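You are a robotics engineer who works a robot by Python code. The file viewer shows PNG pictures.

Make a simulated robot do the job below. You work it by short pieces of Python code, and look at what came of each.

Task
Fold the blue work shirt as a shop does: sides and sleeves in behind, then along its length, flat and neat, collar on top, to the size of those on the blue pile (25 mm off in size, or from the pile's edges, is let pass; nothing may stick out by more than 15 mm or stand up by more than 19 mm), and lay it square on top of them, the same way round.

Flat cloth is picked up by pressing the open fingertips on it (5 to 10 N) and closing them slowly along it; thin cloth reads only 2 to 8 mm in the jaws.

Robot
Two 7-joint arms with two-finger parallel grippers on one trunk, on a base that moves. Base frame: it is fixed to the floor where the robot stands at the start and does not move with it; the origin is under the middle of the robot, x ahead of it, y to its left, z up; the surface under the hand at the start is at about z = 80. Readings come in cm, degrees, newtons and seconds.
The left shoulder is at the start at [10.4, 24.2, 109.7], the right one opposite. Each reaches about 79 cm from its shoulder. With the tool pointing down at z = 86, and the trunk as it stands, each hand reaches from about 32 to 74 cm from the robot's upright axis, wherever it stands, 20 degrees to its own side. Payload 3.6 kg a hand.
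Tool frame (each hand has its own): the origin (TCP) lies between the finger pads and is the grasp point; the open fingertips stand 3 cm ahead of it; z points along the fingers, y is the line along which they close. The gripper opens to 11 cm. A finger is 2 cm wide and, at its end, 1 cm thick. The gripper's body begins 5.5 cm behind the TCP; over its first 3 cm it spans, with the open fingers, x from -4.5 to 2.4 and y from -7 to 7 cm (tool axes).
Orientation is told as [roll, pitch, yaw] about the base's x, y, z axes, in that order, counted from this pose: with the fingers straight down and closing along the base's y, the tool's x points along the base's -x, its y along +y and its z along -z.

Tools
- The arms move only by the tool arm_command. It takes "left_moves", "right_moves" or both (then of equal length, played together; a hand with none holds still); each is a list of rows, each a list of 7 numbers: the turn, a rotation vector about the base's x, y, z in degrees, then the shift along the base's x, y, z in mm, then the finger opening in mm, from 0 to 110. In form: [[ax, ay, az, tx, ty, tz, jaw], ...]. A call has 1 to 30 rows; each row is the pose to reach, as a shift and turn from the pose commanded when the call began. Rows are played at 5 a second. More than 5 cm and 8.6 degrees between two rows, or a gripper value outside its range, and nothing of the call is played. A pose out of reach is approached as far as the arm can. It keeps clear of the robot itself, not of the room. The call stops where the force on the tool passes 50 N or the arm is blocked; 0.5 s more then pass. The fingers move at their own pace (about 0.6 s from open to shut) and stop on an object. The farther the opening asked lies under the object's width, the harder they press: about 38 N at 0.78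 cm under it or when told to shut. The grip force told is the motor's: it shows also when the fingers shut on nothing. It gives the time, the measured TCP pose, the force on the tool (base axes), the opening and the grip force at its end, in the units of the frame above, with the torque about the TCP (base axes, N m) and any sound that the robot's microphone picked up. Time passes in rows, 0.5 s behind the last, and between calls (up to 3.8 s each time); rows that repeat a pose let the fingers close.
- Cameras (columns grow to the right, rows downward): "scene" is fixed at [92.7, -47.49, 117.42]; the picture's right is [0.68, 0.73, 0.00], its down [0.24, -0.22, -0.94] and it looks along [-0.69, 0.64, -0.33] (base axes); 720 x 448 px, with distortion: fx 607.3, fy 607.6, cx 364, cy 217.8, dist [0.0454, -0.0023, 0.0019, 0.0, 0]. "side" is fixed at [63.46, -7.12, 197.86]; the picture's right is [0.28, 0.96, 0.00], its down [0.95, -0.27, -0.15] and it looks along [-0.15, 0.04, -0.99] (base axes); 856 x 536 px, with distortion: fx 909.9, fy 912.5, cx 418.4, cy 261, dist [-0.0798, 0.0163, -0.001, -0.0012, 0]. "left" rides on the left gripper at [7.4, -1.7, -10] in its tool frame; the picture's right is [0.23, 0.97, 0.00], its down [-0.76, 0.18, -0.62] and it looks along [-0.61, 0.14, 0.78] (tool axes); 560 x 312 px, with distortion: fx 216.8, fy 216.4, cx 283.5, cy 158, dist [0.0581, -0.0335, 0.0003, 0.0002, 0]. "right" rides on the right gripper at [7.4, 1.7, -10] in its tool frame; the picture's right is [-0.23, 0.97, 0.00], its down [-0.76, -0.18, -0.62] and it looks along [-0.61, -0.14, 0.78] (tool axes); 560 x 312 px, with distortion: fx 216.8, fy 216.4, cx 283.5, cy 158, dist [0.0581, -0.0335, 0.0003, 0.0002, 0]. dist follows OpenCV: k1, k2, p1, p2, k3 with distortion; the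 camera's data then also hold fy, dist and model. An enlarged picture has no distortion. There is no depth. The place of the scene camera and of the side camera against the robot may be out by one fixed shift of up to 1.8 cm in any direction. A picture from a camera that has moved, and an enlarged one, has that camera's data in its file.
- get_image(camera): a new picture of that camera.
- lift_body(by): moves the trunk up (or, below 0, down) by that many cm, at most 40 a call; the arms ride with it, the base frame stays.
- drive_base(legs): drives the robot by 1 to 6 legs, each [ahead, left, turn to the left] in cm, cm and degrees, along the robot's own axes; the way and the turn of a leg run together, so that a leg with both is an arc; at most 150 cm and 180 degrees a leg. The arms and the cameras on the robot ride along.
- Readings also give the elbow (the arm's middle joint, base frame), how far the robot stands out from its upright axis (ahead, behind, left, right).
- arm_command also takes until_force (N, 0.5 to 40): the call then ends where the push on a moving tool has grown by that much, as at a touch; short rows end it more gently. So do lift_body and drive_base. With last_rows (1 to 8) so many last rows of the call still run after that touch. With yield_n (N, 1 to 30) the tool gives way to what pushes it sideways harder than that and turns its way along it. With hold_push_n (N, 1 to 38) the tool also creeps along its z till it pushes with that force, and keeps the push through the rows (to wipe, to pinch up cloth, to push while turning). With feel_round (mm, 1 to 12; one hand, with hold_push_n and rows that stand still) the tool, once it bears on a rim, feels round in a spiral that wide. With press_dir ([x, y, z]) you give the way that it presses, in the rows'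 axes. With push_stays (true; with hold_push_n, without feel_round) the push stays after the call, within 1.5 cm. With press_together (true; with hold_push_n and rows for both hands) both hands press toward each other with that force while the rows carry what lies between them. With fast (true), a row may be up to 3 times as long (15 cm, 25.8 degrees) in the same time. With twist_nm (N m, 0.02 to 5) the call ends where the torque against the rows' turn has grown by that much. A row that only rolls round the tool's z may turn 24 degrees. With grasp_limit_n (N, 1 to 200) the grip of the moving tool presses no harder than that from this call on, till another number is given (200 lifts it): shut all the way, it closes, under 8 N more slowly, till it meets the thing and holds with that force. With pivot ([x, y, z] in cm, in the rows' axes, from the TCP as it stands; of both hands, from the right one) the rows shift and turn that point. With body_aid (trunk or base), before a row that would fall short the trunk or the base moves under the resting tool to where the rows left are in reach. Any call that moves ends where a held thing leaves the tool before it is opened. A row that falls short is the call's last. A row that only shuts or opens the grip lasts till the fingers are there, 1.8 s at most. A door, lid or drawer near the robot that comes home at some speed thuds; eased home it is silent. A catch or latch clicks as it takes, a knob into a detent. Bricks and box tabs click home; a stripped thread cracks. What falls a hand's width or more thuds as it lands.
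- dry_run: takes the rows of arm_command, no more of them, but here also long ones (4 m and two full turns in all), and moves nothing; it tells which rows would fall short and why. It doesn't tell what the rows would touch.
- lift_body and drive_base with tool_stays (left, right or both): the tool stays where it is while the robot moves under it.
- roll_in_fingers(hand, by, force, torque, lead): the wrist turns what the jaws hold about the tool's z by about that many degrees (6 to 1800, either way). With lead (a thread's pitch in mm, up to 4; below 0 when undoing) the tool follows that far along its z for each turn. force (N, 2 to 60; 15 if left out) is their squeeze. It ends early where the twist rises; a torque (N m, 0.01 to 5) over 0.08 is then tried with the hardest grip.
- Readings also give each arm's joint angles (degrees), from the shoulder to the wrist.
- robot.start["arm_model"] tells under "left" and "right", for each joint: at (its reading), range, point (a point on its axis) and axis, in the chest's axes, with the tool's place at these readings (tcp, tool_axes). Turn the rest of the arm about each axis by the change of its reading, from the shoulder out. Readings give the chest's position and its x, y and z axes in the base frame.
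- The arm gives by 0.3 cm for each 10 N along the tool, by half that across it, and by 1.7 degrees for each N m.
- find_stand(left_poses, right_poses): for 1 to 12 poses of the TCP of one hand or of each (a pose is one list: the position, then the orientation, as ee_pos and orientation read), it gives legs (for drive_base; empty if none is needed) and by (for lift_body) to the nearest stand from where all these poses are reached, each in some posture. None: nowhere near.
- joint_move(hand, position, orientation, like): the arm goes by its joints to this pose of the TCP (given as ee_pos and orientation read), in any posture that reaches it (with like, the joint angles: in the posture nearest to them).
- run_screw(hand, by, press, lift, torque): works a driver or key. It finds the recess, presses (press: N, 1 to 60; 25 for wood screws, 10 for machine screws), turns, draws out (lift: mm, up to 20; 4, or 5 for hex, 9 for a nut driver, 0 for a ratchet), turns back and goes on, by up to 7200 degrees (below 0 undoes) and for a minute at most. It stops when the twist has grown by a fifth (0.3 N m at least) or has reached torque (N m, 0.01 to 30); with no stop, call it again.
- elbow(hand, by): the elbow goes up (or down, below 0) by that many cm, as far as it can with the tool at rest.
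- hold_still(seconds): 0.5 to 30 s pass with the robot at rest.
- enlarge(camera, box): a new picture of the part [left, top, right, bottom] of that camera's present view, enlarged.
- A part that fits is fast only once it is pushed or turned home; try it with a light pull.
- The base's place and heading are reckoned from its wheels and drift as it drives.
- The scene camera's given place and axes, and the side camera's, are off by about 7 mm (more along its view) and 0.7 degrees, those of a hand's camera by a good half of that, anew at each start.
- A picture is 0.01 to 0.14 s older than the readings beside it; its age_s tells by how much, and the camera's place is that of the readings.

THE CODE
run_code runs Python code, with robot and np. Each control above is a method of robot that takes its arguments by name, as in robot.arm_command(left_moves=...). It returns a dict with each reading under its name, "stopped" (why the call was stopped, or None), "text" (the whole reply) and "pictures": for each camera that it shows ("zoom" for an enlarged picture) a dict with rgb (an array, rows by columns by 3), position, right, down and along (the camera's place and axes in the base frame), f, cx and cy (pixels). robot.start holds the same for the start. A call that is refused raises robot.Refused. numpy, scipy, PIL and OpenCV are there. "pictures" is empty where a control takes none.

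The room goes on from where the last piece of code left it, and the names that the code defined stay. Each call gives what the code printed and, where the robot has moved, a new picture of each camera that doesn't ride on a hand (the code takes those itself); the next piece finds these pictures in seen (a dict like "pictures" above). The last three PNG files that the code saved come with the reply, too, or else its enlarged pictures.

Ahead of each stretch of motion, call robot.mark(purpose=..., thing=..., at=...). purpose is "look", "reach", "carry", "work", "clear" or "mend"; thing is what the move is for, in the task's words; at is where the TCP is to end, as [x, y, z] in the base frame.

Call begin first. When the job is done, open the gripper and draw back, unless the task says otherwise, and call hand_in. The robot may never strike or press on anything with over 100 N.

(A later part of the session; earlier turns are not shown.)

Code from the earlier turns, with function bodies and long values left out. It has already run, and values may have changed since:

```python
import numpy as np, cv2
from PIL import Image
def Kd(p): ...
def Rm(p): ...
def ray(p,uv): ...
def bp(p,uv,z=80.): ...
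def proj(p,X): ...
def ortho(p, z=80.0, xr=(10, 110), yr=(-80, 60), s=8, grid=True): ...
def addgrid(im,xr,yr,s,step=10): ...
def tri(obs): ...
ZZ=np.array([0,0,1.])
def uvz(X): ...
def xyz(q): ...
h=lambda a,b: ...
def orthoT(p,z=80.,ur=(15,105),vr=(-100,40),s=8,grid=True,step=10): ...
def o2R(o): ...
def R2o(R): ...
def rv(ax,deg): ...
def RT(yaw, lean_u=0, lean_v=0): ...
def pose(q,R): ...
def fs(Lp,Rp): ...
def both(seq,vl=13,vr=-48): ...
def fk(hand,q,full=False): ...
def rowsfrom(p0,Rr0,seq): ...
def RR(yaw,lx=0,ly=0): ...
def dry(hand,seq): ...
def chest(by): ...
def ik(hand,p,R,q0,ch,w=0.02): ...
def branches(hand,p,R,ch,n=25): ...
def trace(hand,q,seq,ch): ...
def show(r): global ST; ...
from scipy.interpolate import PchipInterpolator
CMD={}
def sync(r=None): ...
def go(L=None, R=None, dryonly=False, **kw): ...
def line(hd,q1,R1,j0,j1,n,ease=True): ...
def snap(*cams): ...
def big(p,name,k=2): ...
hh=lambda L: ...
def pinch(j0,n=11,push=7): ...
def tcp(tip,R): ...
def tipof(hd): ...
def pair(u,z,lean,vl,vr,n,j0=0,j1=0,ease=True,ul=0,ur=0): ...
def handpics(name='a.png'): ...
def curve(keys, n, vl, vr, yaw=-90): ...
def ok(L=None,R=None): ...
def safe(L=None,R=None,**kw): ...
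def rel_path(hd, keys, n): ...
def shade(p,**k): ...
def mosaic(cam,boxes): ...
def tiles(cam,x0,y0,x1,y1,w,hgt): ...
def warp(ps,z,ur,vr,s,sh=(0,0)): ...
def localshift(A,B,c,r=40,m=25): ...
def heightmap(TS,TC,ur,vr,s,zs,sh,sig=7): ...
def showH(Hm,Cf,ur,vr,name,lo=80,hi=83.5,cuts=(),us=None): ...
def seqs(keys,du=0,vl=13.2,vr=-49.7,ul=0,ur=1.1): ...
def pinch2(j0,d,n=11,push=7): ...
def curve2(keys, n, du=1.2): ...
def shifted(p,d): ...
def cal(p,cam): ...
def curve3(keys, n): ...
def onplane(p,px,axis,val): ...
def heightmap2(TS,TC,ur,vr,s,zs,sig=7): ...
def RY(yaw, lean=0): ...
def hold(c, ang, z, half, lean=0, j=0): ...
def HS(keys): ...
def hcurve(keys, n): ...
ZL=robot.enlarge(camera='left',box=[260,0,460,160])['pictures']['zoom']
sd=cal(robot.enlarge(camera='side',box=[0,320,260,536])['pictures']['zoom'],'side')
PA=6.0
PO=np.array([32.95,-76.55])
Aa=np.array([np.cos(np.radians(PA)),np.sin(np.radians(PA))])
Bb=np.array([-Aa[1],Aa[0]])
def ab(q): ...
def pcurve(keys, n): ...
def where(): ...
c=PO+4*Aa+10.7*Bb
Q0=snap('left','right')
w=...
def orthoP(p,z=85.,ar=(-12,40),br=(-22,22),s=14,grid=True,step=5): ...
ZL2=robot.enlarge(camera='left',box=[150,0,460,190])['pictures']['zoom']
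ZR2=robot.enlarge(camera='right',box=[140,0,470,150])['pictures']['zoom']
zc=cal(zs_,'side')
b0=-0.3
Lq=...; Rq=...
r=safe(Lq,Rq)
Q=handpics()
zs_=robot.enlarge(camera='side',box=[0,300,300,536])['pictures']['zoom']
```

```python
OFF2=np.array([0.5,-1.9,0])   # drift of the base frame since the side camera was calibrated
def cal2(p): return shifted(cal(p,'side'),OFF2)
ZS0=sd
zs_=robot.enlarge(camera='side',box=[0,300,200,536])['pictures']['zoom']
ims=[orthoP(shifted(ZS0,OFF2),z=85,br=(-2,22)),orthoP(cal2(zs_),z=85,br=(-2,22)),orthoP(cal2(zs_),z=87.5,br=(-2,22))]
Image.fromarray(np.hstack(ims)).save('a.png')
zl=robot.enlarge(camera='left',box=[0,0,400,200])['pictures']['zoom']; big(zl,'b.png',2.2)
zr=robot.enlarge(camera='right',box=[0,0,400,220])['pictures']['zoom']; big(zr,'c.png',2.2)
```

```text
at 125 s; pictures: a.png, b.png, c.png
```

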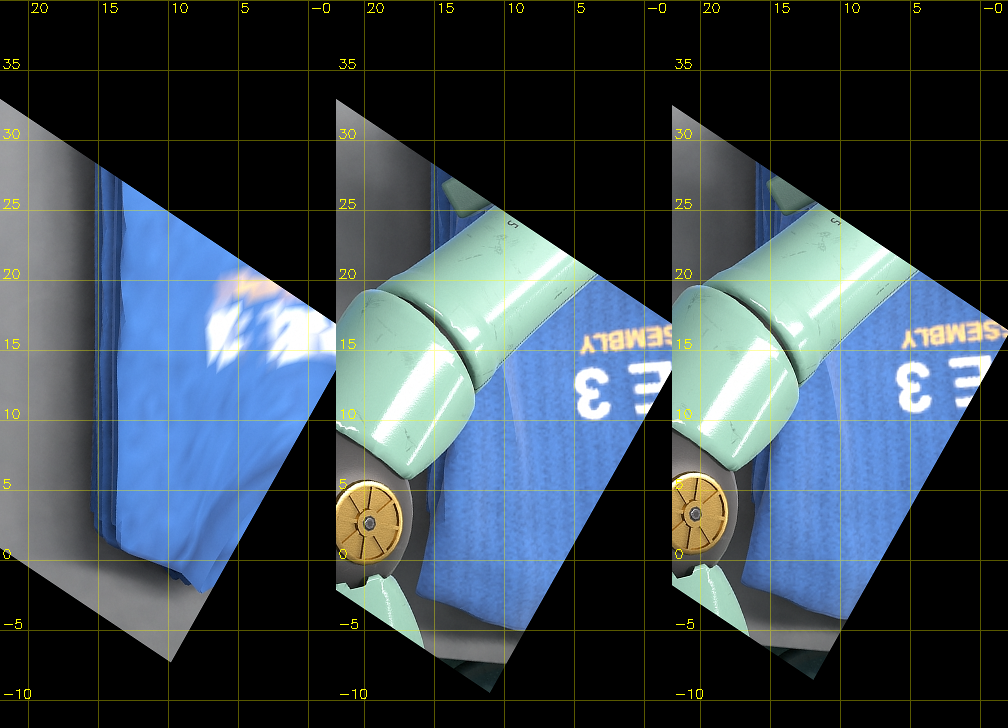

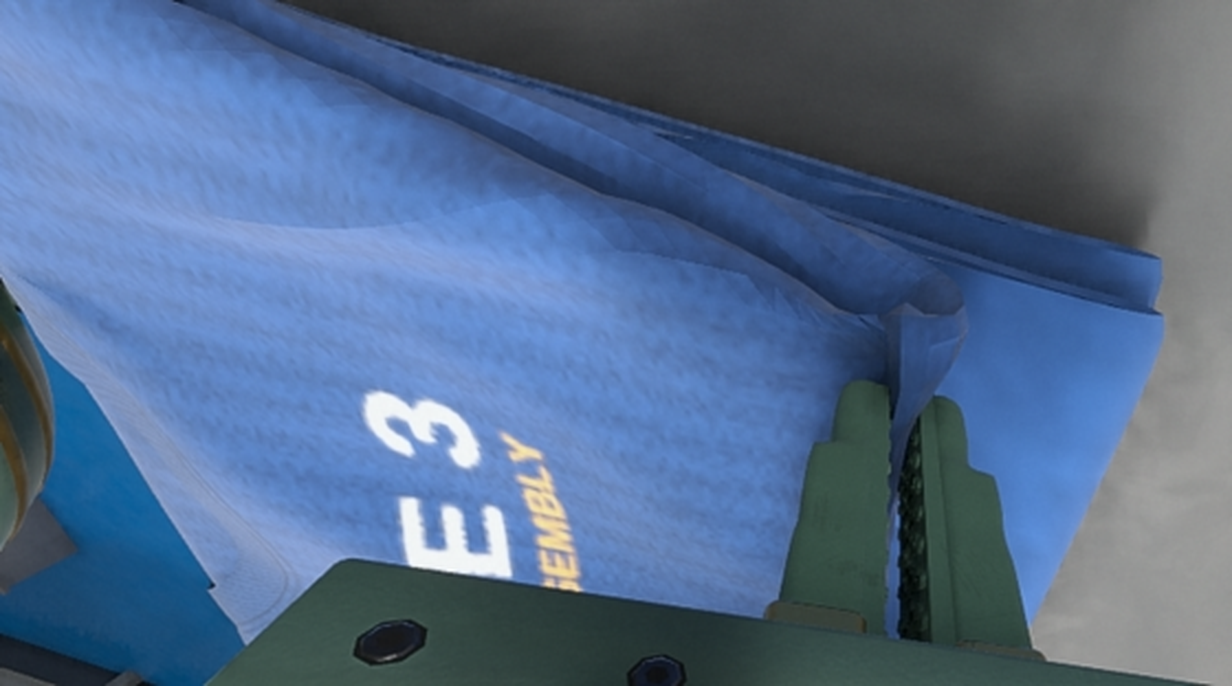

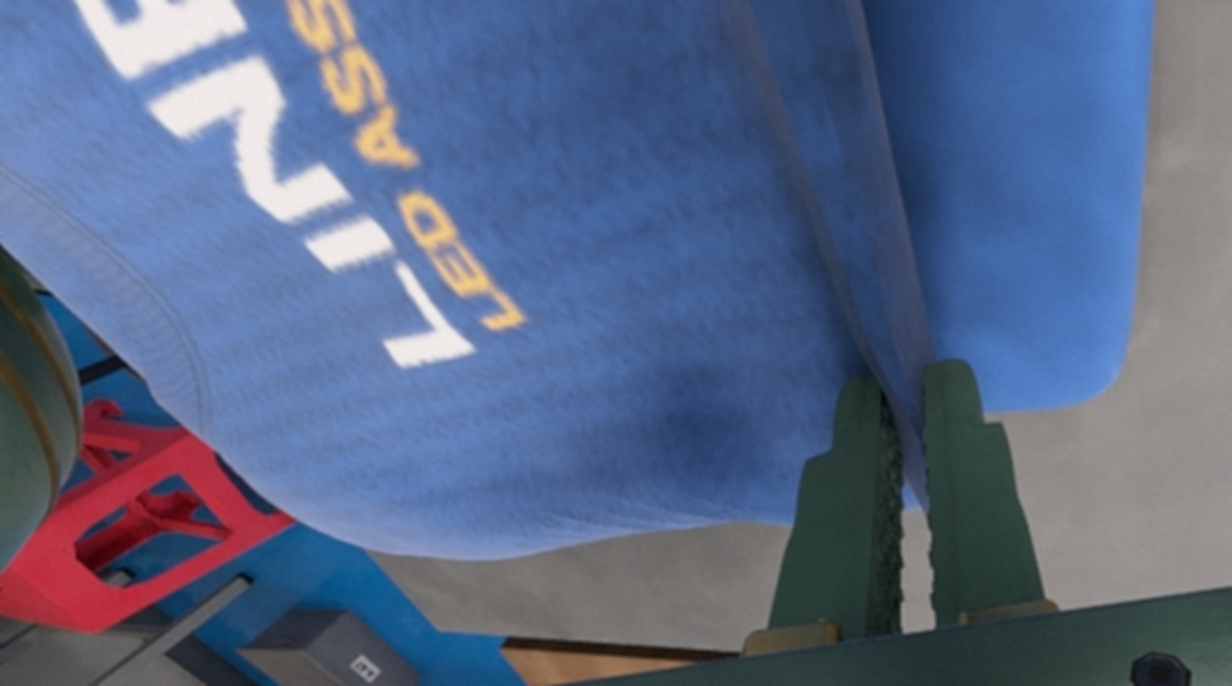

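```python
Lq,Rq=pcurve([(0,26.5,b0,0,89.5,10.7,10,0),(3,28.3,b0,0,88,10.7,13,0),(7,30.2,b0,0,87.1,10.7,16,0)],7)
r=safe(Lq,Rq)
Lq,Rq=pcurve([(0,30.2,b0,0,87.1,10.7,16,7),(2,30.9,b0,0,87.1,10.7,15,21),(4,32.6,b0,0,87.6,10.7,10,27),(6,34.2,b0,0,89.2,10.7,3,29),(8,34.6,b0,0,92,11,0,32),(12,29,b0,0,100,12,0,70),(16,18,b0,0,108,13,0,110)],16)
robot.mark(purpose='clear',thing='folded blue work shirt',at=[float(a) for a in xyz(Lq[-1][0])])
if r and not r['stopped']: r=safe(Lq,Rq)
Q=handpics()
Image.fromarray(np.hstack([orthoP(Q['left'],z=87.5),orthoP(Q['right'],z=87.5)])).save('c.png')
```

```text
stopped None clock 127.3
left uvz [ 62.47 -62.95  90.05] ori [-15.9, -0.2, -72.2] F [-1.52 -1.42  1.3 ] gap 0.48 grip 37.9 q [  93.    8. -108.   48.  141. -103.  -20.]
right uvz [ 64.83 -84.23  90.09] ori [-15.8, 0.1, -72.3] F [-0.44  0.81 -0.4 ] gap 0.76 grip 11.3 q [  92.   10. -104.   48. -108.  105.  -86.]
base [  7.8  -78.71] 17.2 chest [28.38, -73.72, 120.1]
stopped None clock 131.8
left uvz [ 49.33 -62.01 111.02] ori [0.1, 0.1, -72.2] F [-0.65 -0.17  0.1 ] gap 10.98 grip 0.0 q [ 130.   32. -110.  110.  144.  -96.   11.]
right uvz [ 52.05 -87.85 111.12] ori [0.0, -0.2, -72.3] F [-0.12 -0.59  0.1 ] gap 10.95 grip 0.1 q [ 117.   37.  -94.  110. -110.  112.  -53.]
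base [  7.8  -78.71] 17.2 chest [28.38, -73.72, 120.15]
at 132 s; pictures: scene, side, a.png, c.png
```

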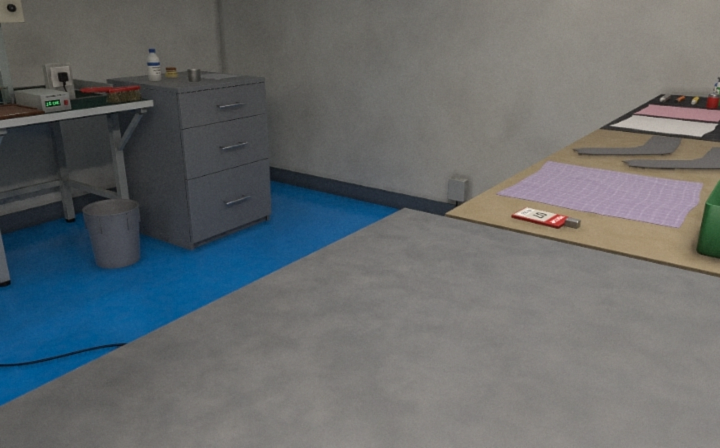

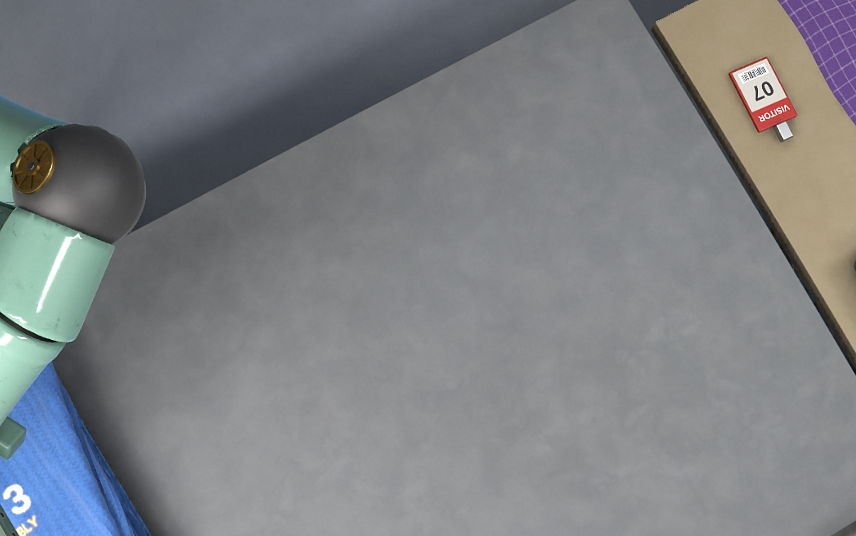

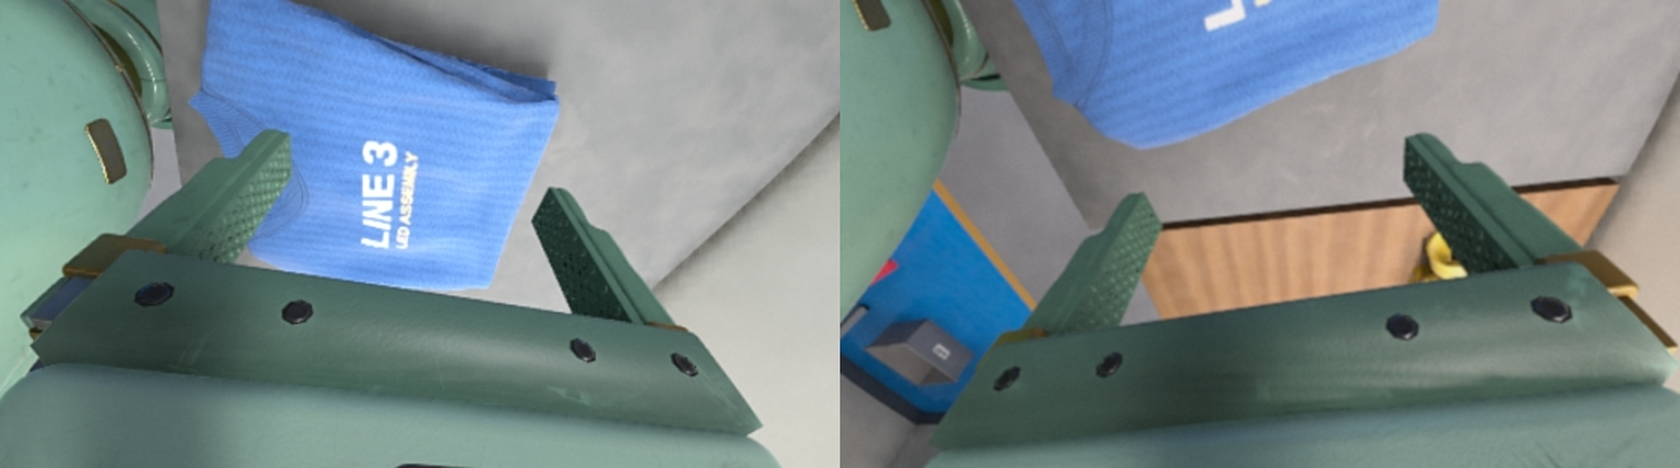

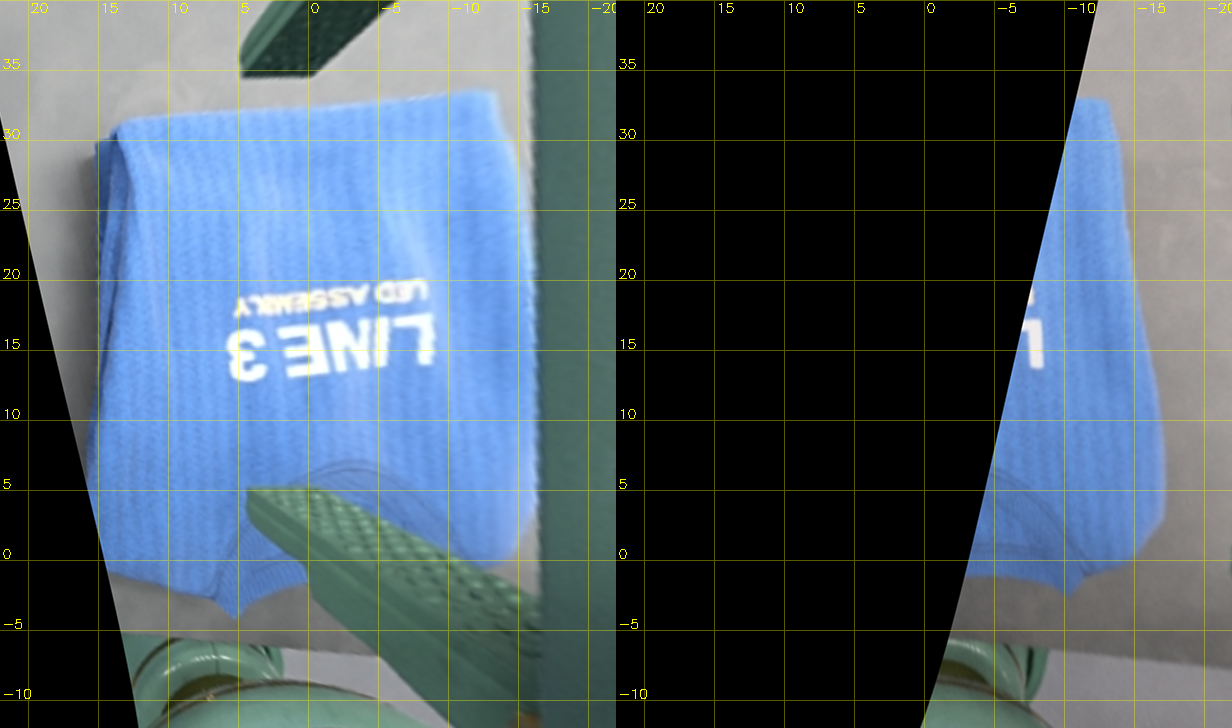

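```python
zl=robot.enlarge(camera='left',box=[100,0,400,200])['pictures']['zoom']; big(zl,'a.png',2.2)
zs_=robot.enlarge(camera='side',box=[0,350,220,536])['pictures']['zoom']; big(zs_,'b.png',1.3)
zr=robot.enlarge(camera='right',box=[90,0,420,130])['pictures']['zoom']
Image.fromarray(np.hstack([orthoP(zl,z=87.5),orthoP(zr,z=87.5),orthoP(cal2(zs_),z=87.5,br=(-2,22))])).save('c.png')
```

```text
at 132 s; pictures: a.png, b.png, c.png
```

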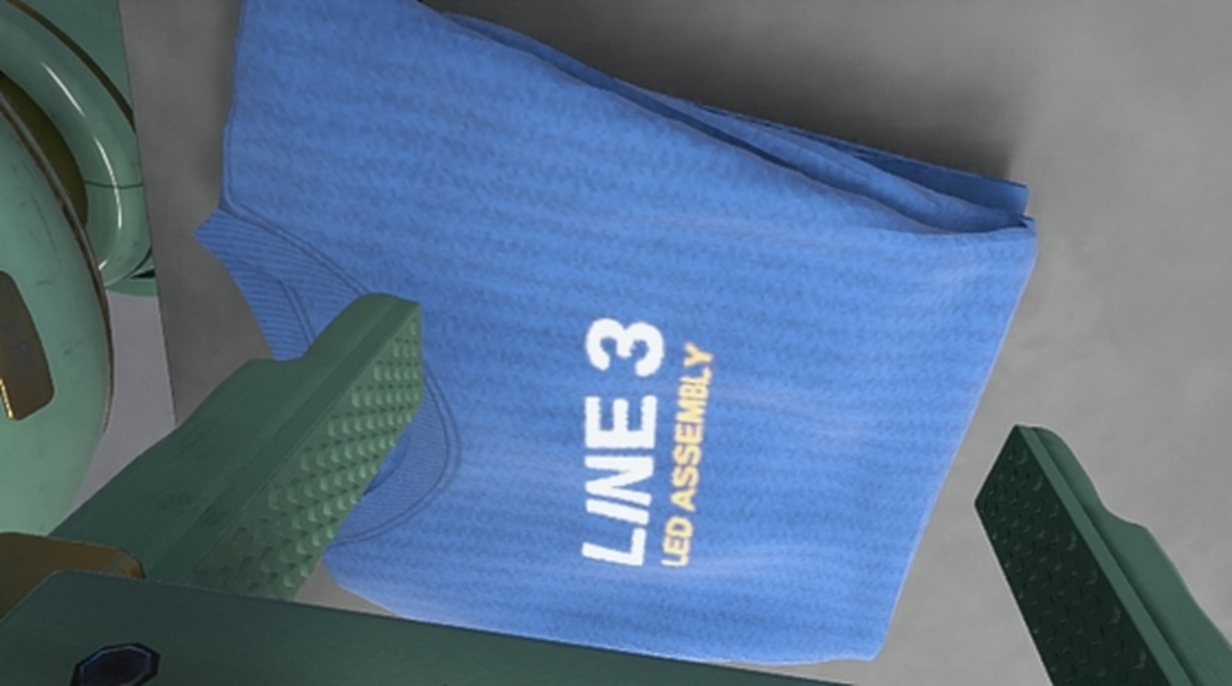

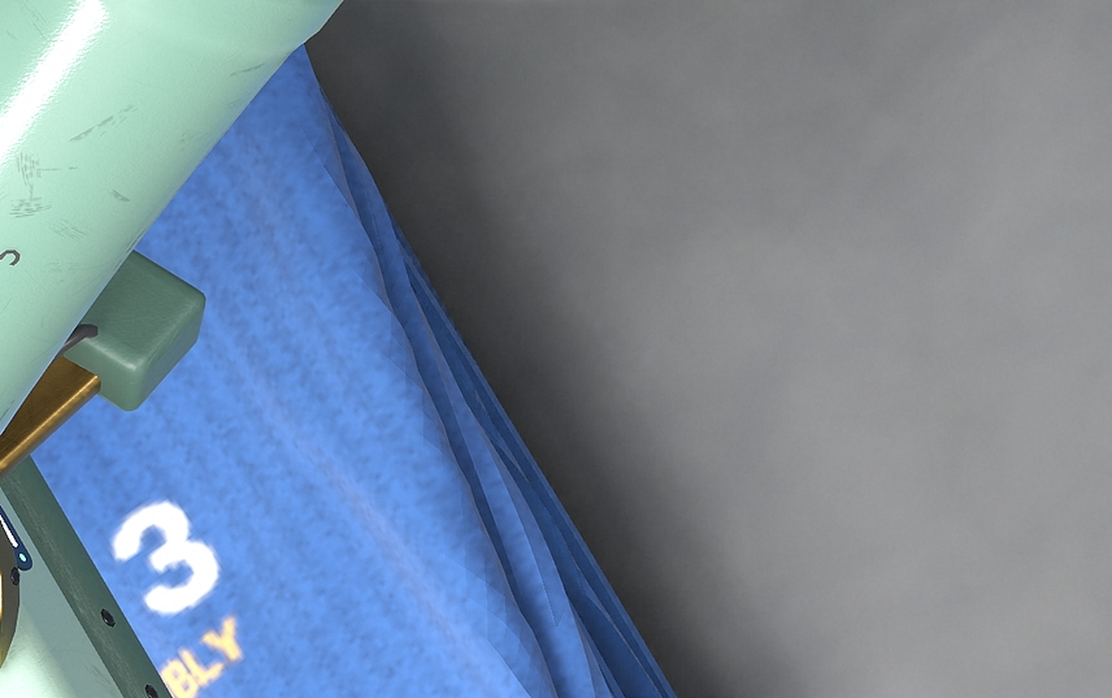

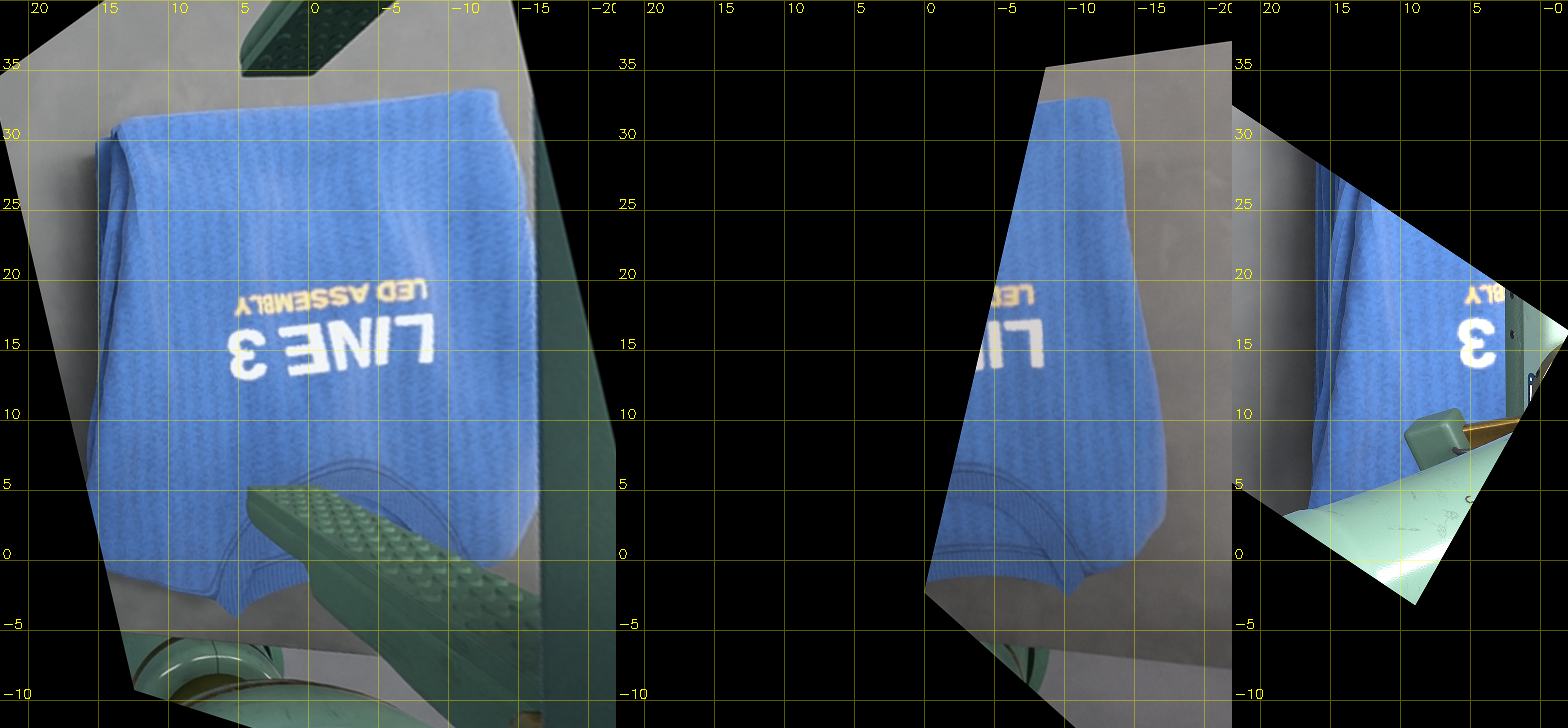

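```python
def PP(a,b,z): c=PO+a*Aa+b*Bb; return np.array([c[0],c[1],z])
def RP(yaw,la=0,lb=0):
    # yaw relative to the pile; la: wrist leans toward +a; lb: wrist leans toward +b
    return rv(ZZ,PA)@RT(yaw,la,lb)
def tp(a,b,z,R,j): return (tcp(PP(a,b,z),R),R,j)
for back in [8,12]:
    d=back
    Ls=[tp(-1.5+d,6.2,93,RP(0),45),tp(-1.5+d,6.2,85.3,RP(0),45),tp(5+d,8,100,RP(-20,-5),0),tp(22+d,12,111,RP(-50,-20),0),tp(22+d,12,111,RP(-50,-20),0),tp(22+d,12,111,RP(-50,-20),0),tp(15+d,22,120,RP(-75,-20),0),tp(6+d,32,131,RP(-90,-20),0)]
    Rs=[tp(10+d,-22,106,RP(-110),110),tp(10+d,-22,106,RP(-110),110),tp(10+d,-22,106,RP(-110),110),tp(5+d,-8,98,RP(-160),60),tp(4+d,10,92,RP(-179),50),tp(4+d,10,85.3,RP(-179),50),tp(5+d,-8,112,RP(-130,-10),0),tp(6+d,-32,131,RP(-90,-20),0)]
    print(back,ok(Ls,Rs))
```

```text
8 left hand would fall short: row 8 (row 8: joint 1, 5 at its end (1 is at the shoulder); short by 1.2 cm and 1.0 degrees; another posture of the arm reaches the last pose; with body_aid the robot looks for a place from which the rows are in reach)
12 every row is in reach
at 132 s; pictures: scene, side
```

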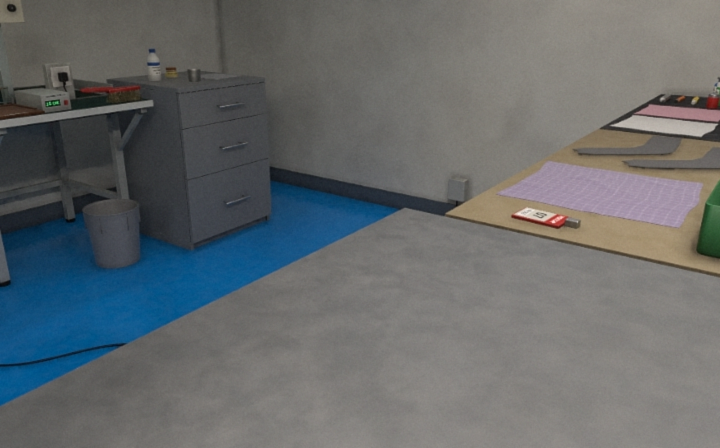

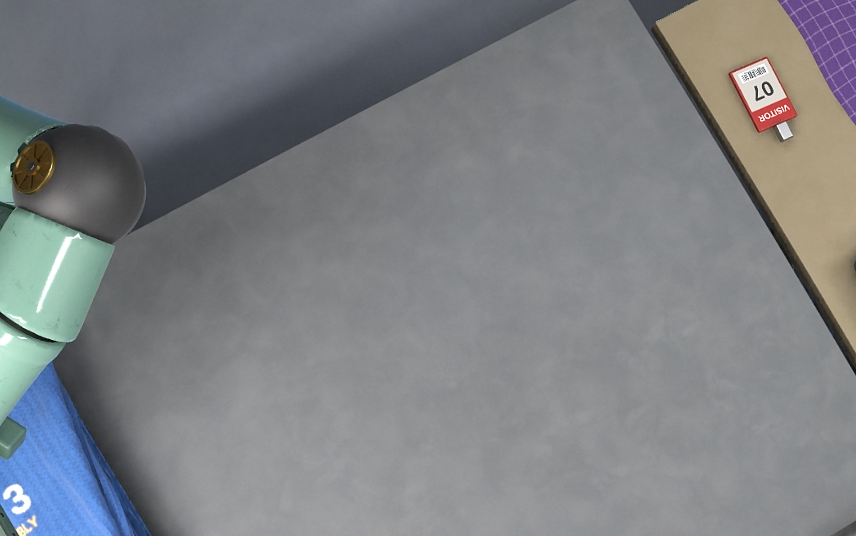

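```python
def ltiles(cam,x0,y0,x1,y1,w=160,hgt=90):
    out=[]
    for y in np.arange(y0,y1-10,hgt*0.85):
        for x in np.arange(x0,x1-10,w*0.85):
            xx=min(x,560-w); yy=min(y,312-hgt); out.append(robot.enlarge(camera=cam,box=[int(xx),int(yy),int(xx+w),int(yy+hgt)])['pictures']['zoom'])
    return out
LA=ltiles('left',110,0,380,200)
robot.mark(purpose='mend',thing='blue work shirt: take it off the pile to refold',at=[float(a) for a in xyz(PP(-1.5,6.2,88.3))])
r=robot.drive_base(legs=[[-10,0,0]]); show(r); sync()
LB=ltiles('left',160,0,430,200); SB=robot.enlarge(camera='side',box=[0,320,220,536])['pictures']['zoom']
Q1=snap('left','right')
q,Rl,j=tp(-2.5,6.2,91,RP(0),45); q2,Rr,j2=tp(8,-22,105,RP(-115),110)
r=safe(line('left',q,Rl,110,45,14),line('right',q2,Rr,110,110,14))
Q=handpics()
Image.fromarray(np.hstack([orthoP(Q1['left'],z=87.5),orthoP(cal2(SB),z=87,br=(-2,22)),orthoP(Q['left'],z=86.5,br=(-12,22))])).save('b.png')
```

```text
stopped None clock 133.3
left uvz [ 39.2  -63.06 111.08] ori [0.2, 0.1, -72.3] F [-0.53 -0.09  0.4 ] gap 10.98 grip 0.1 q [ 130.   32. -110.  110.  144.  -96.   11.]
right uvz [ 41.96 -88.89 111.13] ori [0.1, -0.1, -72.3] F [-0.45 -0.21  0.3 ] gap 10.95 grip 0.0 q [ 117.   37.  -94.  110. -110.  112.  -54.]
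base [ -1.99 -79.79] 17.6 chest [18.69, -76.8, 120.14]
stopped None clock 136.6
left uvz [ 29.88 -70.66  93.93] ori [0.1, 0.1, 17.5] F [-0.66  0.24 -0.1 ] gap 4.48 grip 0.2 q [ 127.    7. -132.  126.  110.  -51.  118.]
right uvz [ 43.26 -97.56 107.94] ori [-0.1, -0.2, -97.3] F [-0.3  -0.45  0.4 ] gap 10.95 grip 0.0 q [ 114.   51.  -96.  114. -115.  112.  -39.]
base [ -1.99 -79.79] 17.6 chest [18.77, -76.75, 120.12]
at 137 s; pictures: scene, side, a.png, b.png
```

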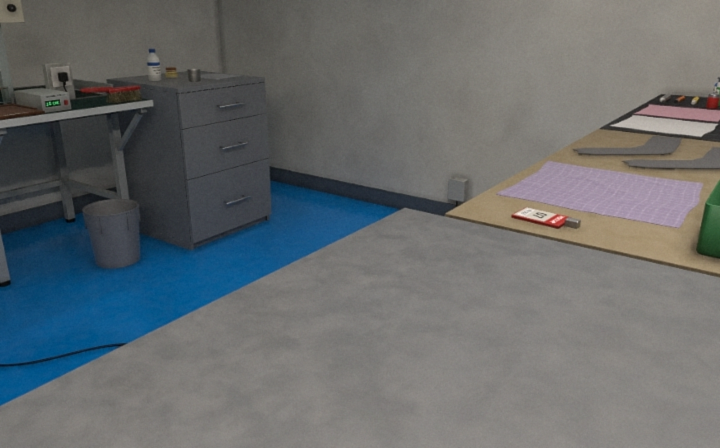

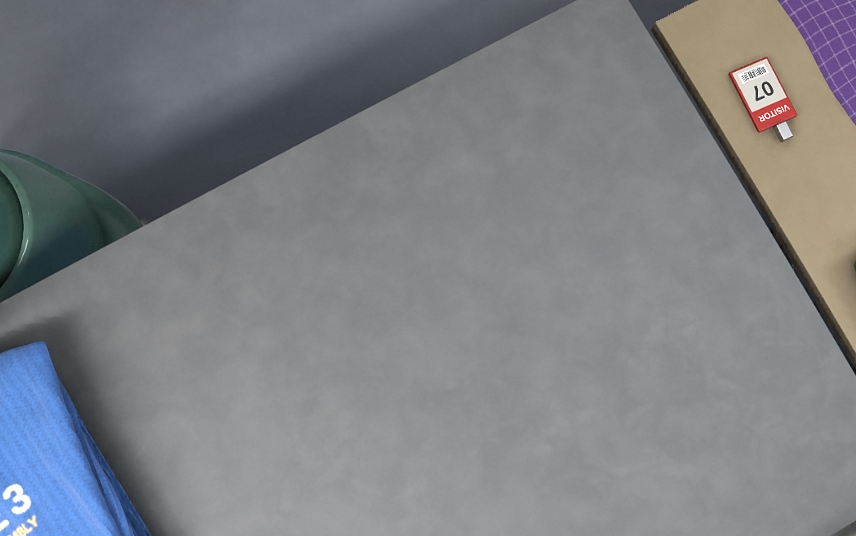

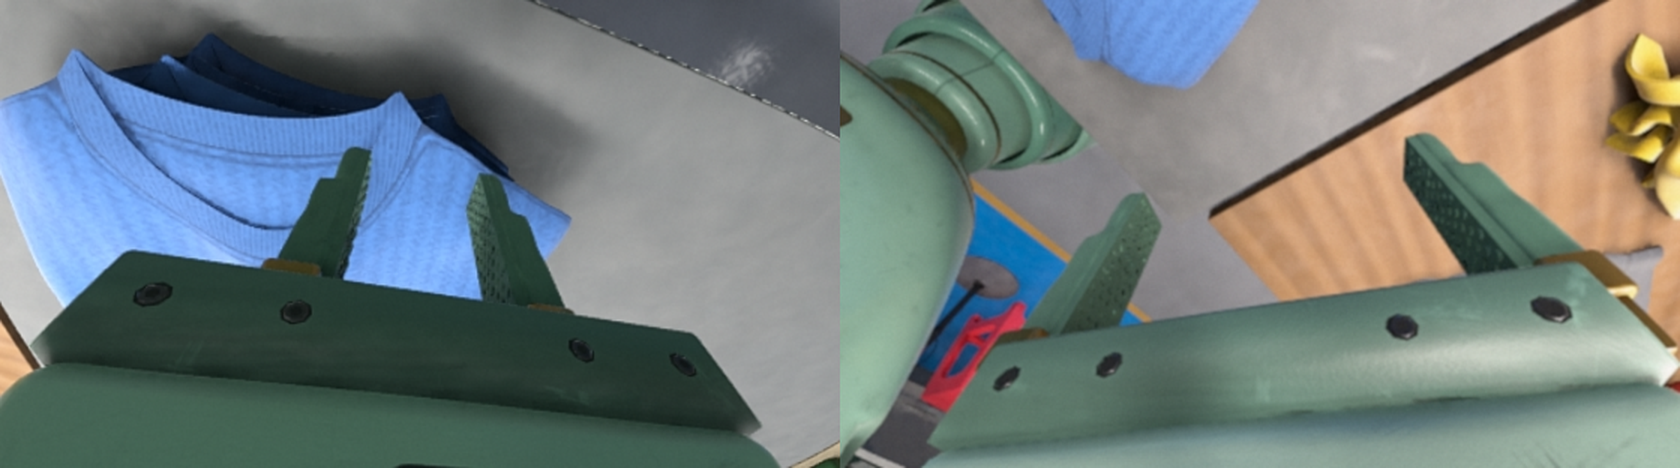

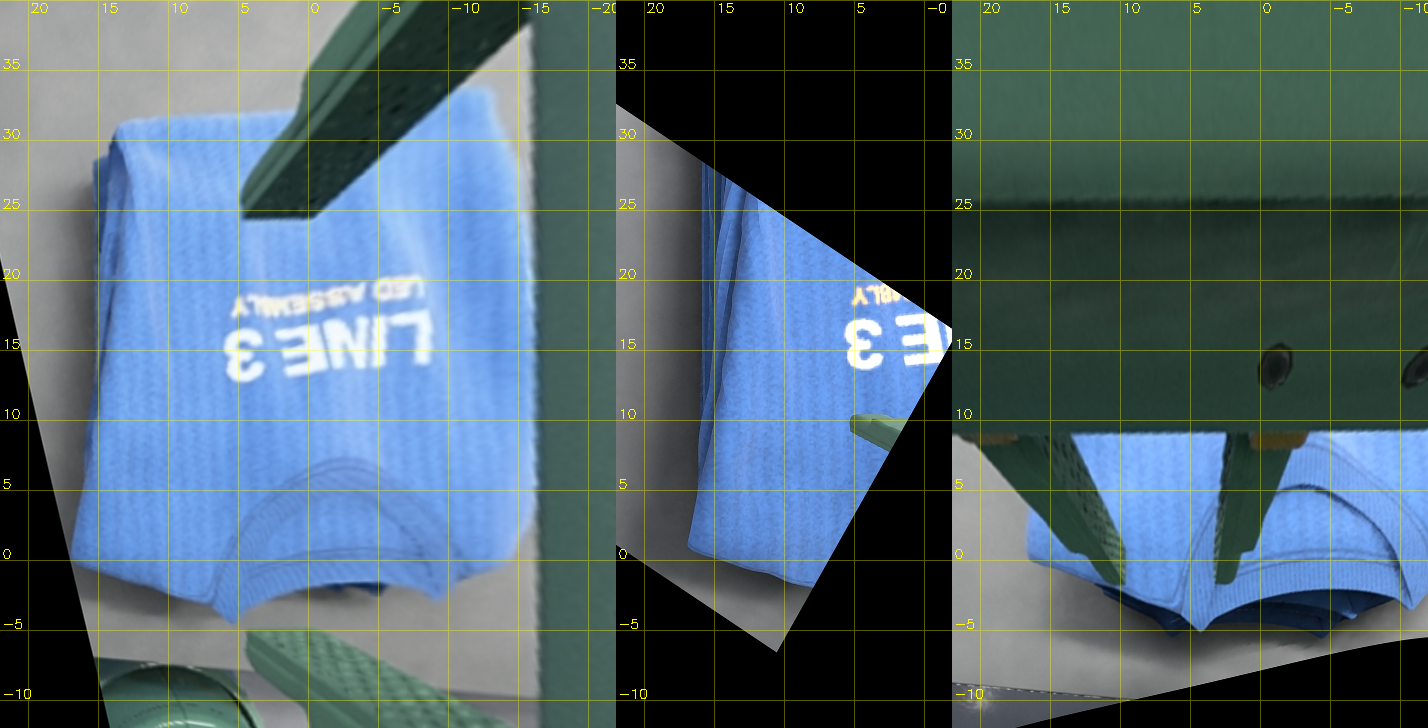

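```python
def warpP(ps,z,ar,br,s,sh=(0,0)):
    as_=ar[1]-(np.arange(int((ar[1]-ar[0])*s))+.5)/s; bs=br[1]-(np.arange(int((br[1]-br[0])*s))+.5)/s
    Bv,Av=np.meshgrid(bs,as_); X=xyz(np.c_[PO+(Av.ravel()[:,None]+sh[0])*Aa+(Bv.ravel()[:,None]+sh[1])*Bb,np.full(Av.size,z)])
    acc=np.zeros(Av.shape,np.float32); wt=np.zeros(Av.shape,np.float32)
    for p in ps:
        if 'hp' not in p:
            g=np.log(p['rgb'].astype(np.float32).mean(2)+5); g=cv2.GaussianBlur(g,(0,0),1.0); p['hp']=g-cv2.GaussianBlur(g,(0,0),7)
        uv=proj(p,X).astype(np.float32); mx=uv[:,0].reshape(Av.shape); my=uv[:,1].reshape(Av.shape)
        H,W=p['hp'].shape; w=np.clip(np.minimum(np.minimum(mx,W-1-mx),np.minimum(my,H-1-my))/20,0,1)
        acc+=w*cv2.remap(p['hp'],mx,my,cv2.INTER_LINEAR); wt+=w
    return acc/np.maximum(wt,1e-3)
def hmapP(A,B,ar,br,s,zs,sig=8,shs=((0,0),)):
    G=lambda x:cv2.GaussianBlur(x,(0,0),sig); sc=[]
    for z in zs:
        a=np.clip(warpP(A,z,ar,br,s),-.04,.04); best=None
        for sh in shs:
            b=np.clip(warpP(B,z,ar,br,s,sh),-.04,.04); c=G(a*b)/np.sqrt(G(a*a)*G(b*b)+1e-12)
            best=c if best is None else np.maximum(best,c)
        sc.append(best)
    sc=np.array(sc); return np.array(zs)[sc.argmax(0)],sc.max(0)
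ar=(-7,36); br=(-19,19)
Hm,Cf=hmapP(LA,LB,ar,br,14,np.arange(84,91.1,.2),shs=[(0,d) for d in (0,.1,.2,.3)])
showH(Hm,Cf,ar,br,'a.png',lo=85,hi=90,cuts=(14,12,9,5,0,-5,-9,-12,-14),us=np.arange(-2,33,2.))
```

```text
u      -2    0    2    4    6    8   10   12   14   16   18   20   22   24   26   28   30   32
  14  1.8  2.6  3.0  3.4  3.6  3.8  4.0  4.0  3.8  3.8  3.8  3.8  3.8  3.4  2.4 -0.8 -0.4  2.2
  12  1.8  2.8  3.0  2.8  2.8  3.2  3.4  3.4  3.8  3.8  4.0  4.0  3.8  3.8  3.8  1.8  2.8  2.2
   9  1.6  2.2  2.6  2.6  2.4  2.6  2.6  2.6  2.8  2.8  2.8  2.8  2.8  3.2  3.0  2.8  2.6  2.0
   5  1.4  1.6  2.0  2.2  2.4  2.4  2.4  2.4  2.6  2.6  2.6  2.8  3.0 -1.0 -1.0  2.4  2.4  1.8
   0  1.0    -    -    -  3.2  3.4  3.6  3.2  2.8  2.4  2.0  2.0  2.0 -0.4  3.2    -    -    -
  -5    -    -  0.0  2.0  2.4  2.4  2.2  2.4  2.4  2.6  3.2  3.4  3.2  2.8  2.6    -    -  1.4
  -9    -    -  2.0  2.0  2.2  2.2  2.4  2.4  2.6  2.6  3.0  2.8  2.6  2.4  2.4  2.4  2.6    -
 -12  6.0  6.0  2.2  2.4  6.0  2.6  2.4  2.4  2.4  2.6  6.0  6.0  6.0  6.0  5.6  3.6  6.0  5.6
 -14  5.4  5.0  5.2  5.0  5.2  4.8  2.8  5.2  5.0  5.4  5.4  4.2  5.0  4.8  4.0  3.2  4.6  4.0
at 137 s; pictures: a.png
```

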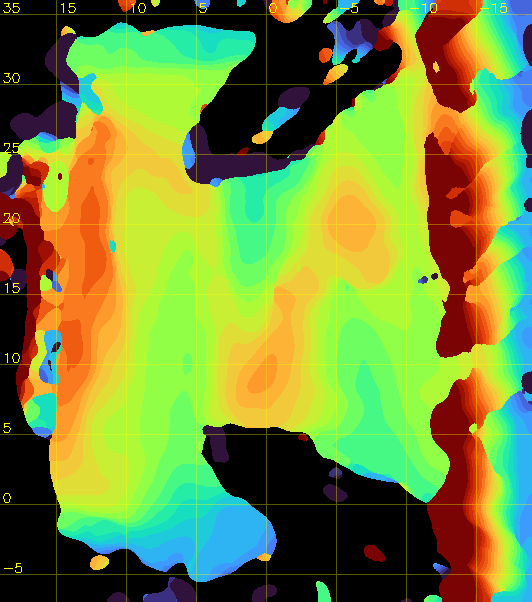

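```python
q,Rl,j=tp(-1.7,5.2,86.3,RP(0),45)
r=safe(line('left',q,Rl,45,45,4))
r=go([(q,Rl,45)]*8,None,hold_push_n=6)
print(ab(tipof('left')),tipof('left')[2])
Q0=snap('left')
def pinch1(hd,j0,n=10,push=7):
    js=list(np.linspace(j0,0,n+1)[1:])+[0]
    r=robot.arm_command(**{hd+'_moves':[[0,0,0,0,0,0,float(j)] for j in js]},hold_push_n=push); show(r)
    CMD[hd]=(np.array(r[hd+'_ee_pos'],float),o2R(r[hd+'_orientation'])); return r
if ST['left_contact_force'][2]>4 and tipof('left')[2]>83.5:
    r=pinch1('left',45,9,6)
Q=snap('left')
Image.fromarray(np.hstack([Q0['left']['rgb'],Q['left']['rgb']])).resize((1680,468),Image.LANCZOS).save('a.png')
```

```text
stopped None clock 137.9
left uvz [ 30.75 -71.66  89.29] ori [0.2, 0.2, 18.0] F [-0.41 -0.02 -0.2 ] gap 4.48 grip 0.0 q [ 118.    5. -134.  120.  103.  -52.  122.]
right uvz [ 43.27 -97.64 107.99] ori [-0.1, -0.2, -97.3] F [-0.2  -0.47  0.  ] gap 10.95 grip 0.0 q [ 114.   51.  -96.  115. -115.  112.  -39.]
base [ -1.99 -79.8 ] 17.6 chest [18.78, -76.78, 120.09]
stopped None clock 139.6
left uvz [ 30.78 -71.63  88.99] ori [0.4, 0.0, 18.0] F [-1.04 -0.09  6.2 ] gap 4.48 grip 0.1 q [ 118.    4. -134.  120.  103.  -52.  122.]
right uvz [ 43.24 -97.63 107.99] ori [-0.1, -0.2, -97.3] F [-0.18 -0.37  0.  ] gap 10.95 grip 0.0 q [ 114.   51.  -96.  114. -115.  112.  -39.]
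base [ -1.99 -79.79] 17.6 chest [18.74, -76.78, 120.09]
[-1.64  5.14] 85.99007310788382
stopped None clock 148.4
left uvz [ 30.75 -71.59  88.98] ori [0.2, -0.1, 17.7] F [-0.82  0.48  4.6 ] gap 0.56 grip 4.6 q [ 118.    4. -134.  120.  102.  -52.  122.]
right uvz [ 43.25 -97.62 107.97] ori [-0.1, -0.2, -97.3] F [-0.2  -0.47  0.1 ] gap 10.95 grip 0.0 q [ 114.   51.  -96.  114. -115.  112.  -39.]
base [ -1.99 -79.8 ] 17.6 chest [18.74, -76.77, 120.08]
at 149 s; pictures: scene, side, a.png
```

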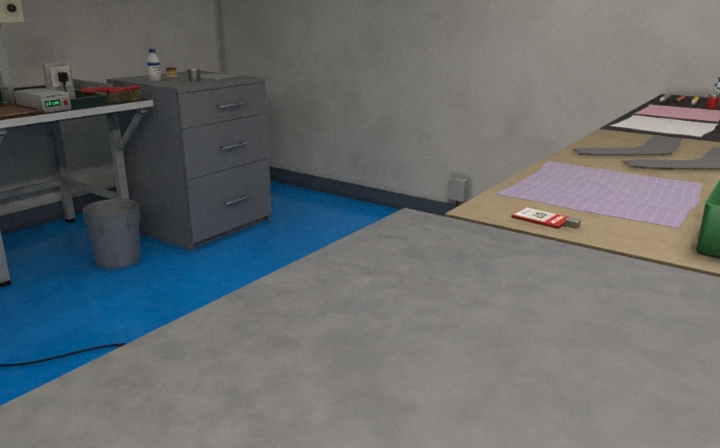

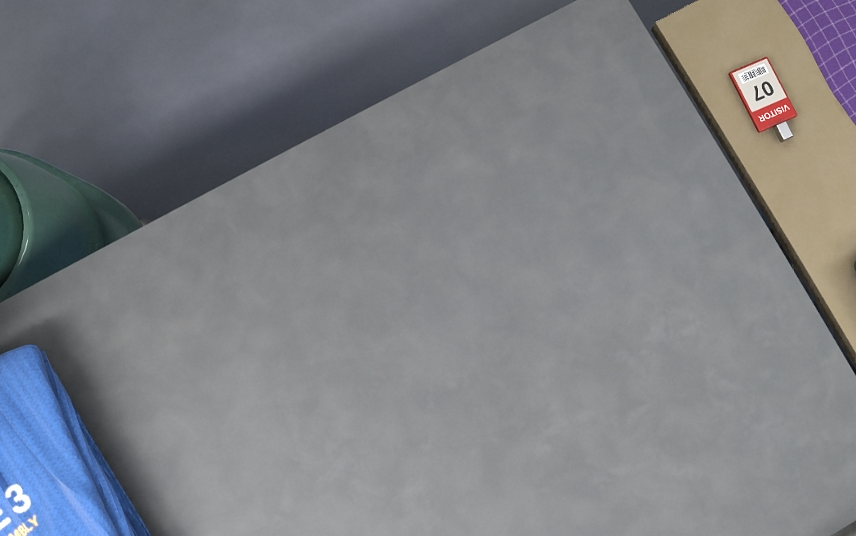

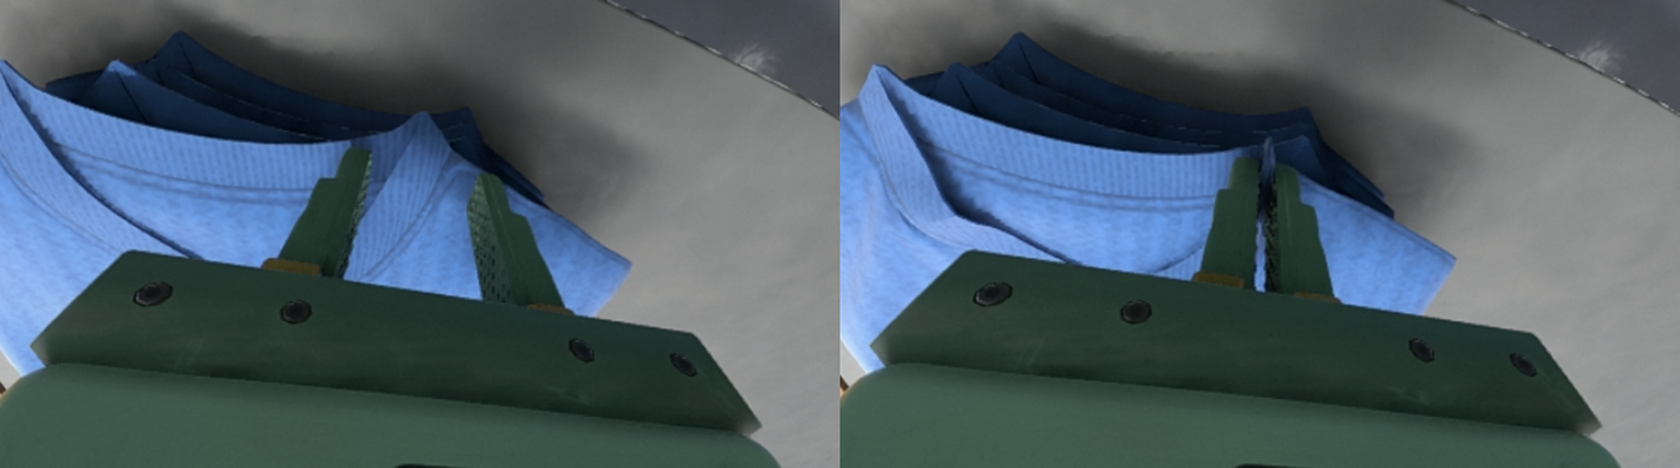

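```python
def kpath(keys,n):
    # keys: (t,a,b,z,yaw,la,lb,jaw) fingertip path in the pile frame
    k=np.array(keys,float); f=PchipInterpolator(k[:,0],k[:,1:],axis=0); out=[]
    for i in range(1,n+1):
        a,b,z,y,la,lb,j=f(k[0,0]+(k[-1,0]-k[0,0])*i/n); out.append(tp(a,b,z,RP(y,la,lb),float(np.clip(j,0,110))))
    return out
Lq=kpath([(0,-1.65,5.2,86,0,0,0,0),(3,0,5.5,91,-3,0,0,0),(9,11,9,103,-25,-10,0,0),(16,23,12,113,-50,-20,0,0)],16)
Rq=kpath([(0,8,-22,105,-115,0,0,110),(7,5,-21,102,-130,0,0,90),(16,3,-9,97,-175,0,0,60)],16)
r=safe(Lq,Rq)
Q=handpics()
Image.fromarray(np.hstack([orthoP(Q['right'],z=86.5),orthoP(cal2(snap('side')['side']),z=86.5,br=(-2,22))])).save('b.png')
```

```text
stopped None clock 152.5
left uvz [ 53.61 -62.29 115.63] ori [15.2, -12.6, -33.9] F [-0.06  0.22 -0.8 ] gap 0.39 grip 37.9 q [ 130.   24. -112.   87.  129.  -88.   35.]
right uvz [ 36.93 -85.22  99.98] ori [0.0, -0.2, -157.3] F [-0.46 -0.72  0.4 ] gap 6.05 grip 0.0 q [  95.   32.  -88.  121. -128.  112.   47.]
base [ -1.99 -79.79] 17.6 chest [18.8, -76.73, 120.08]
at 153 s; pictures: scene, side, a.png, b.png
```

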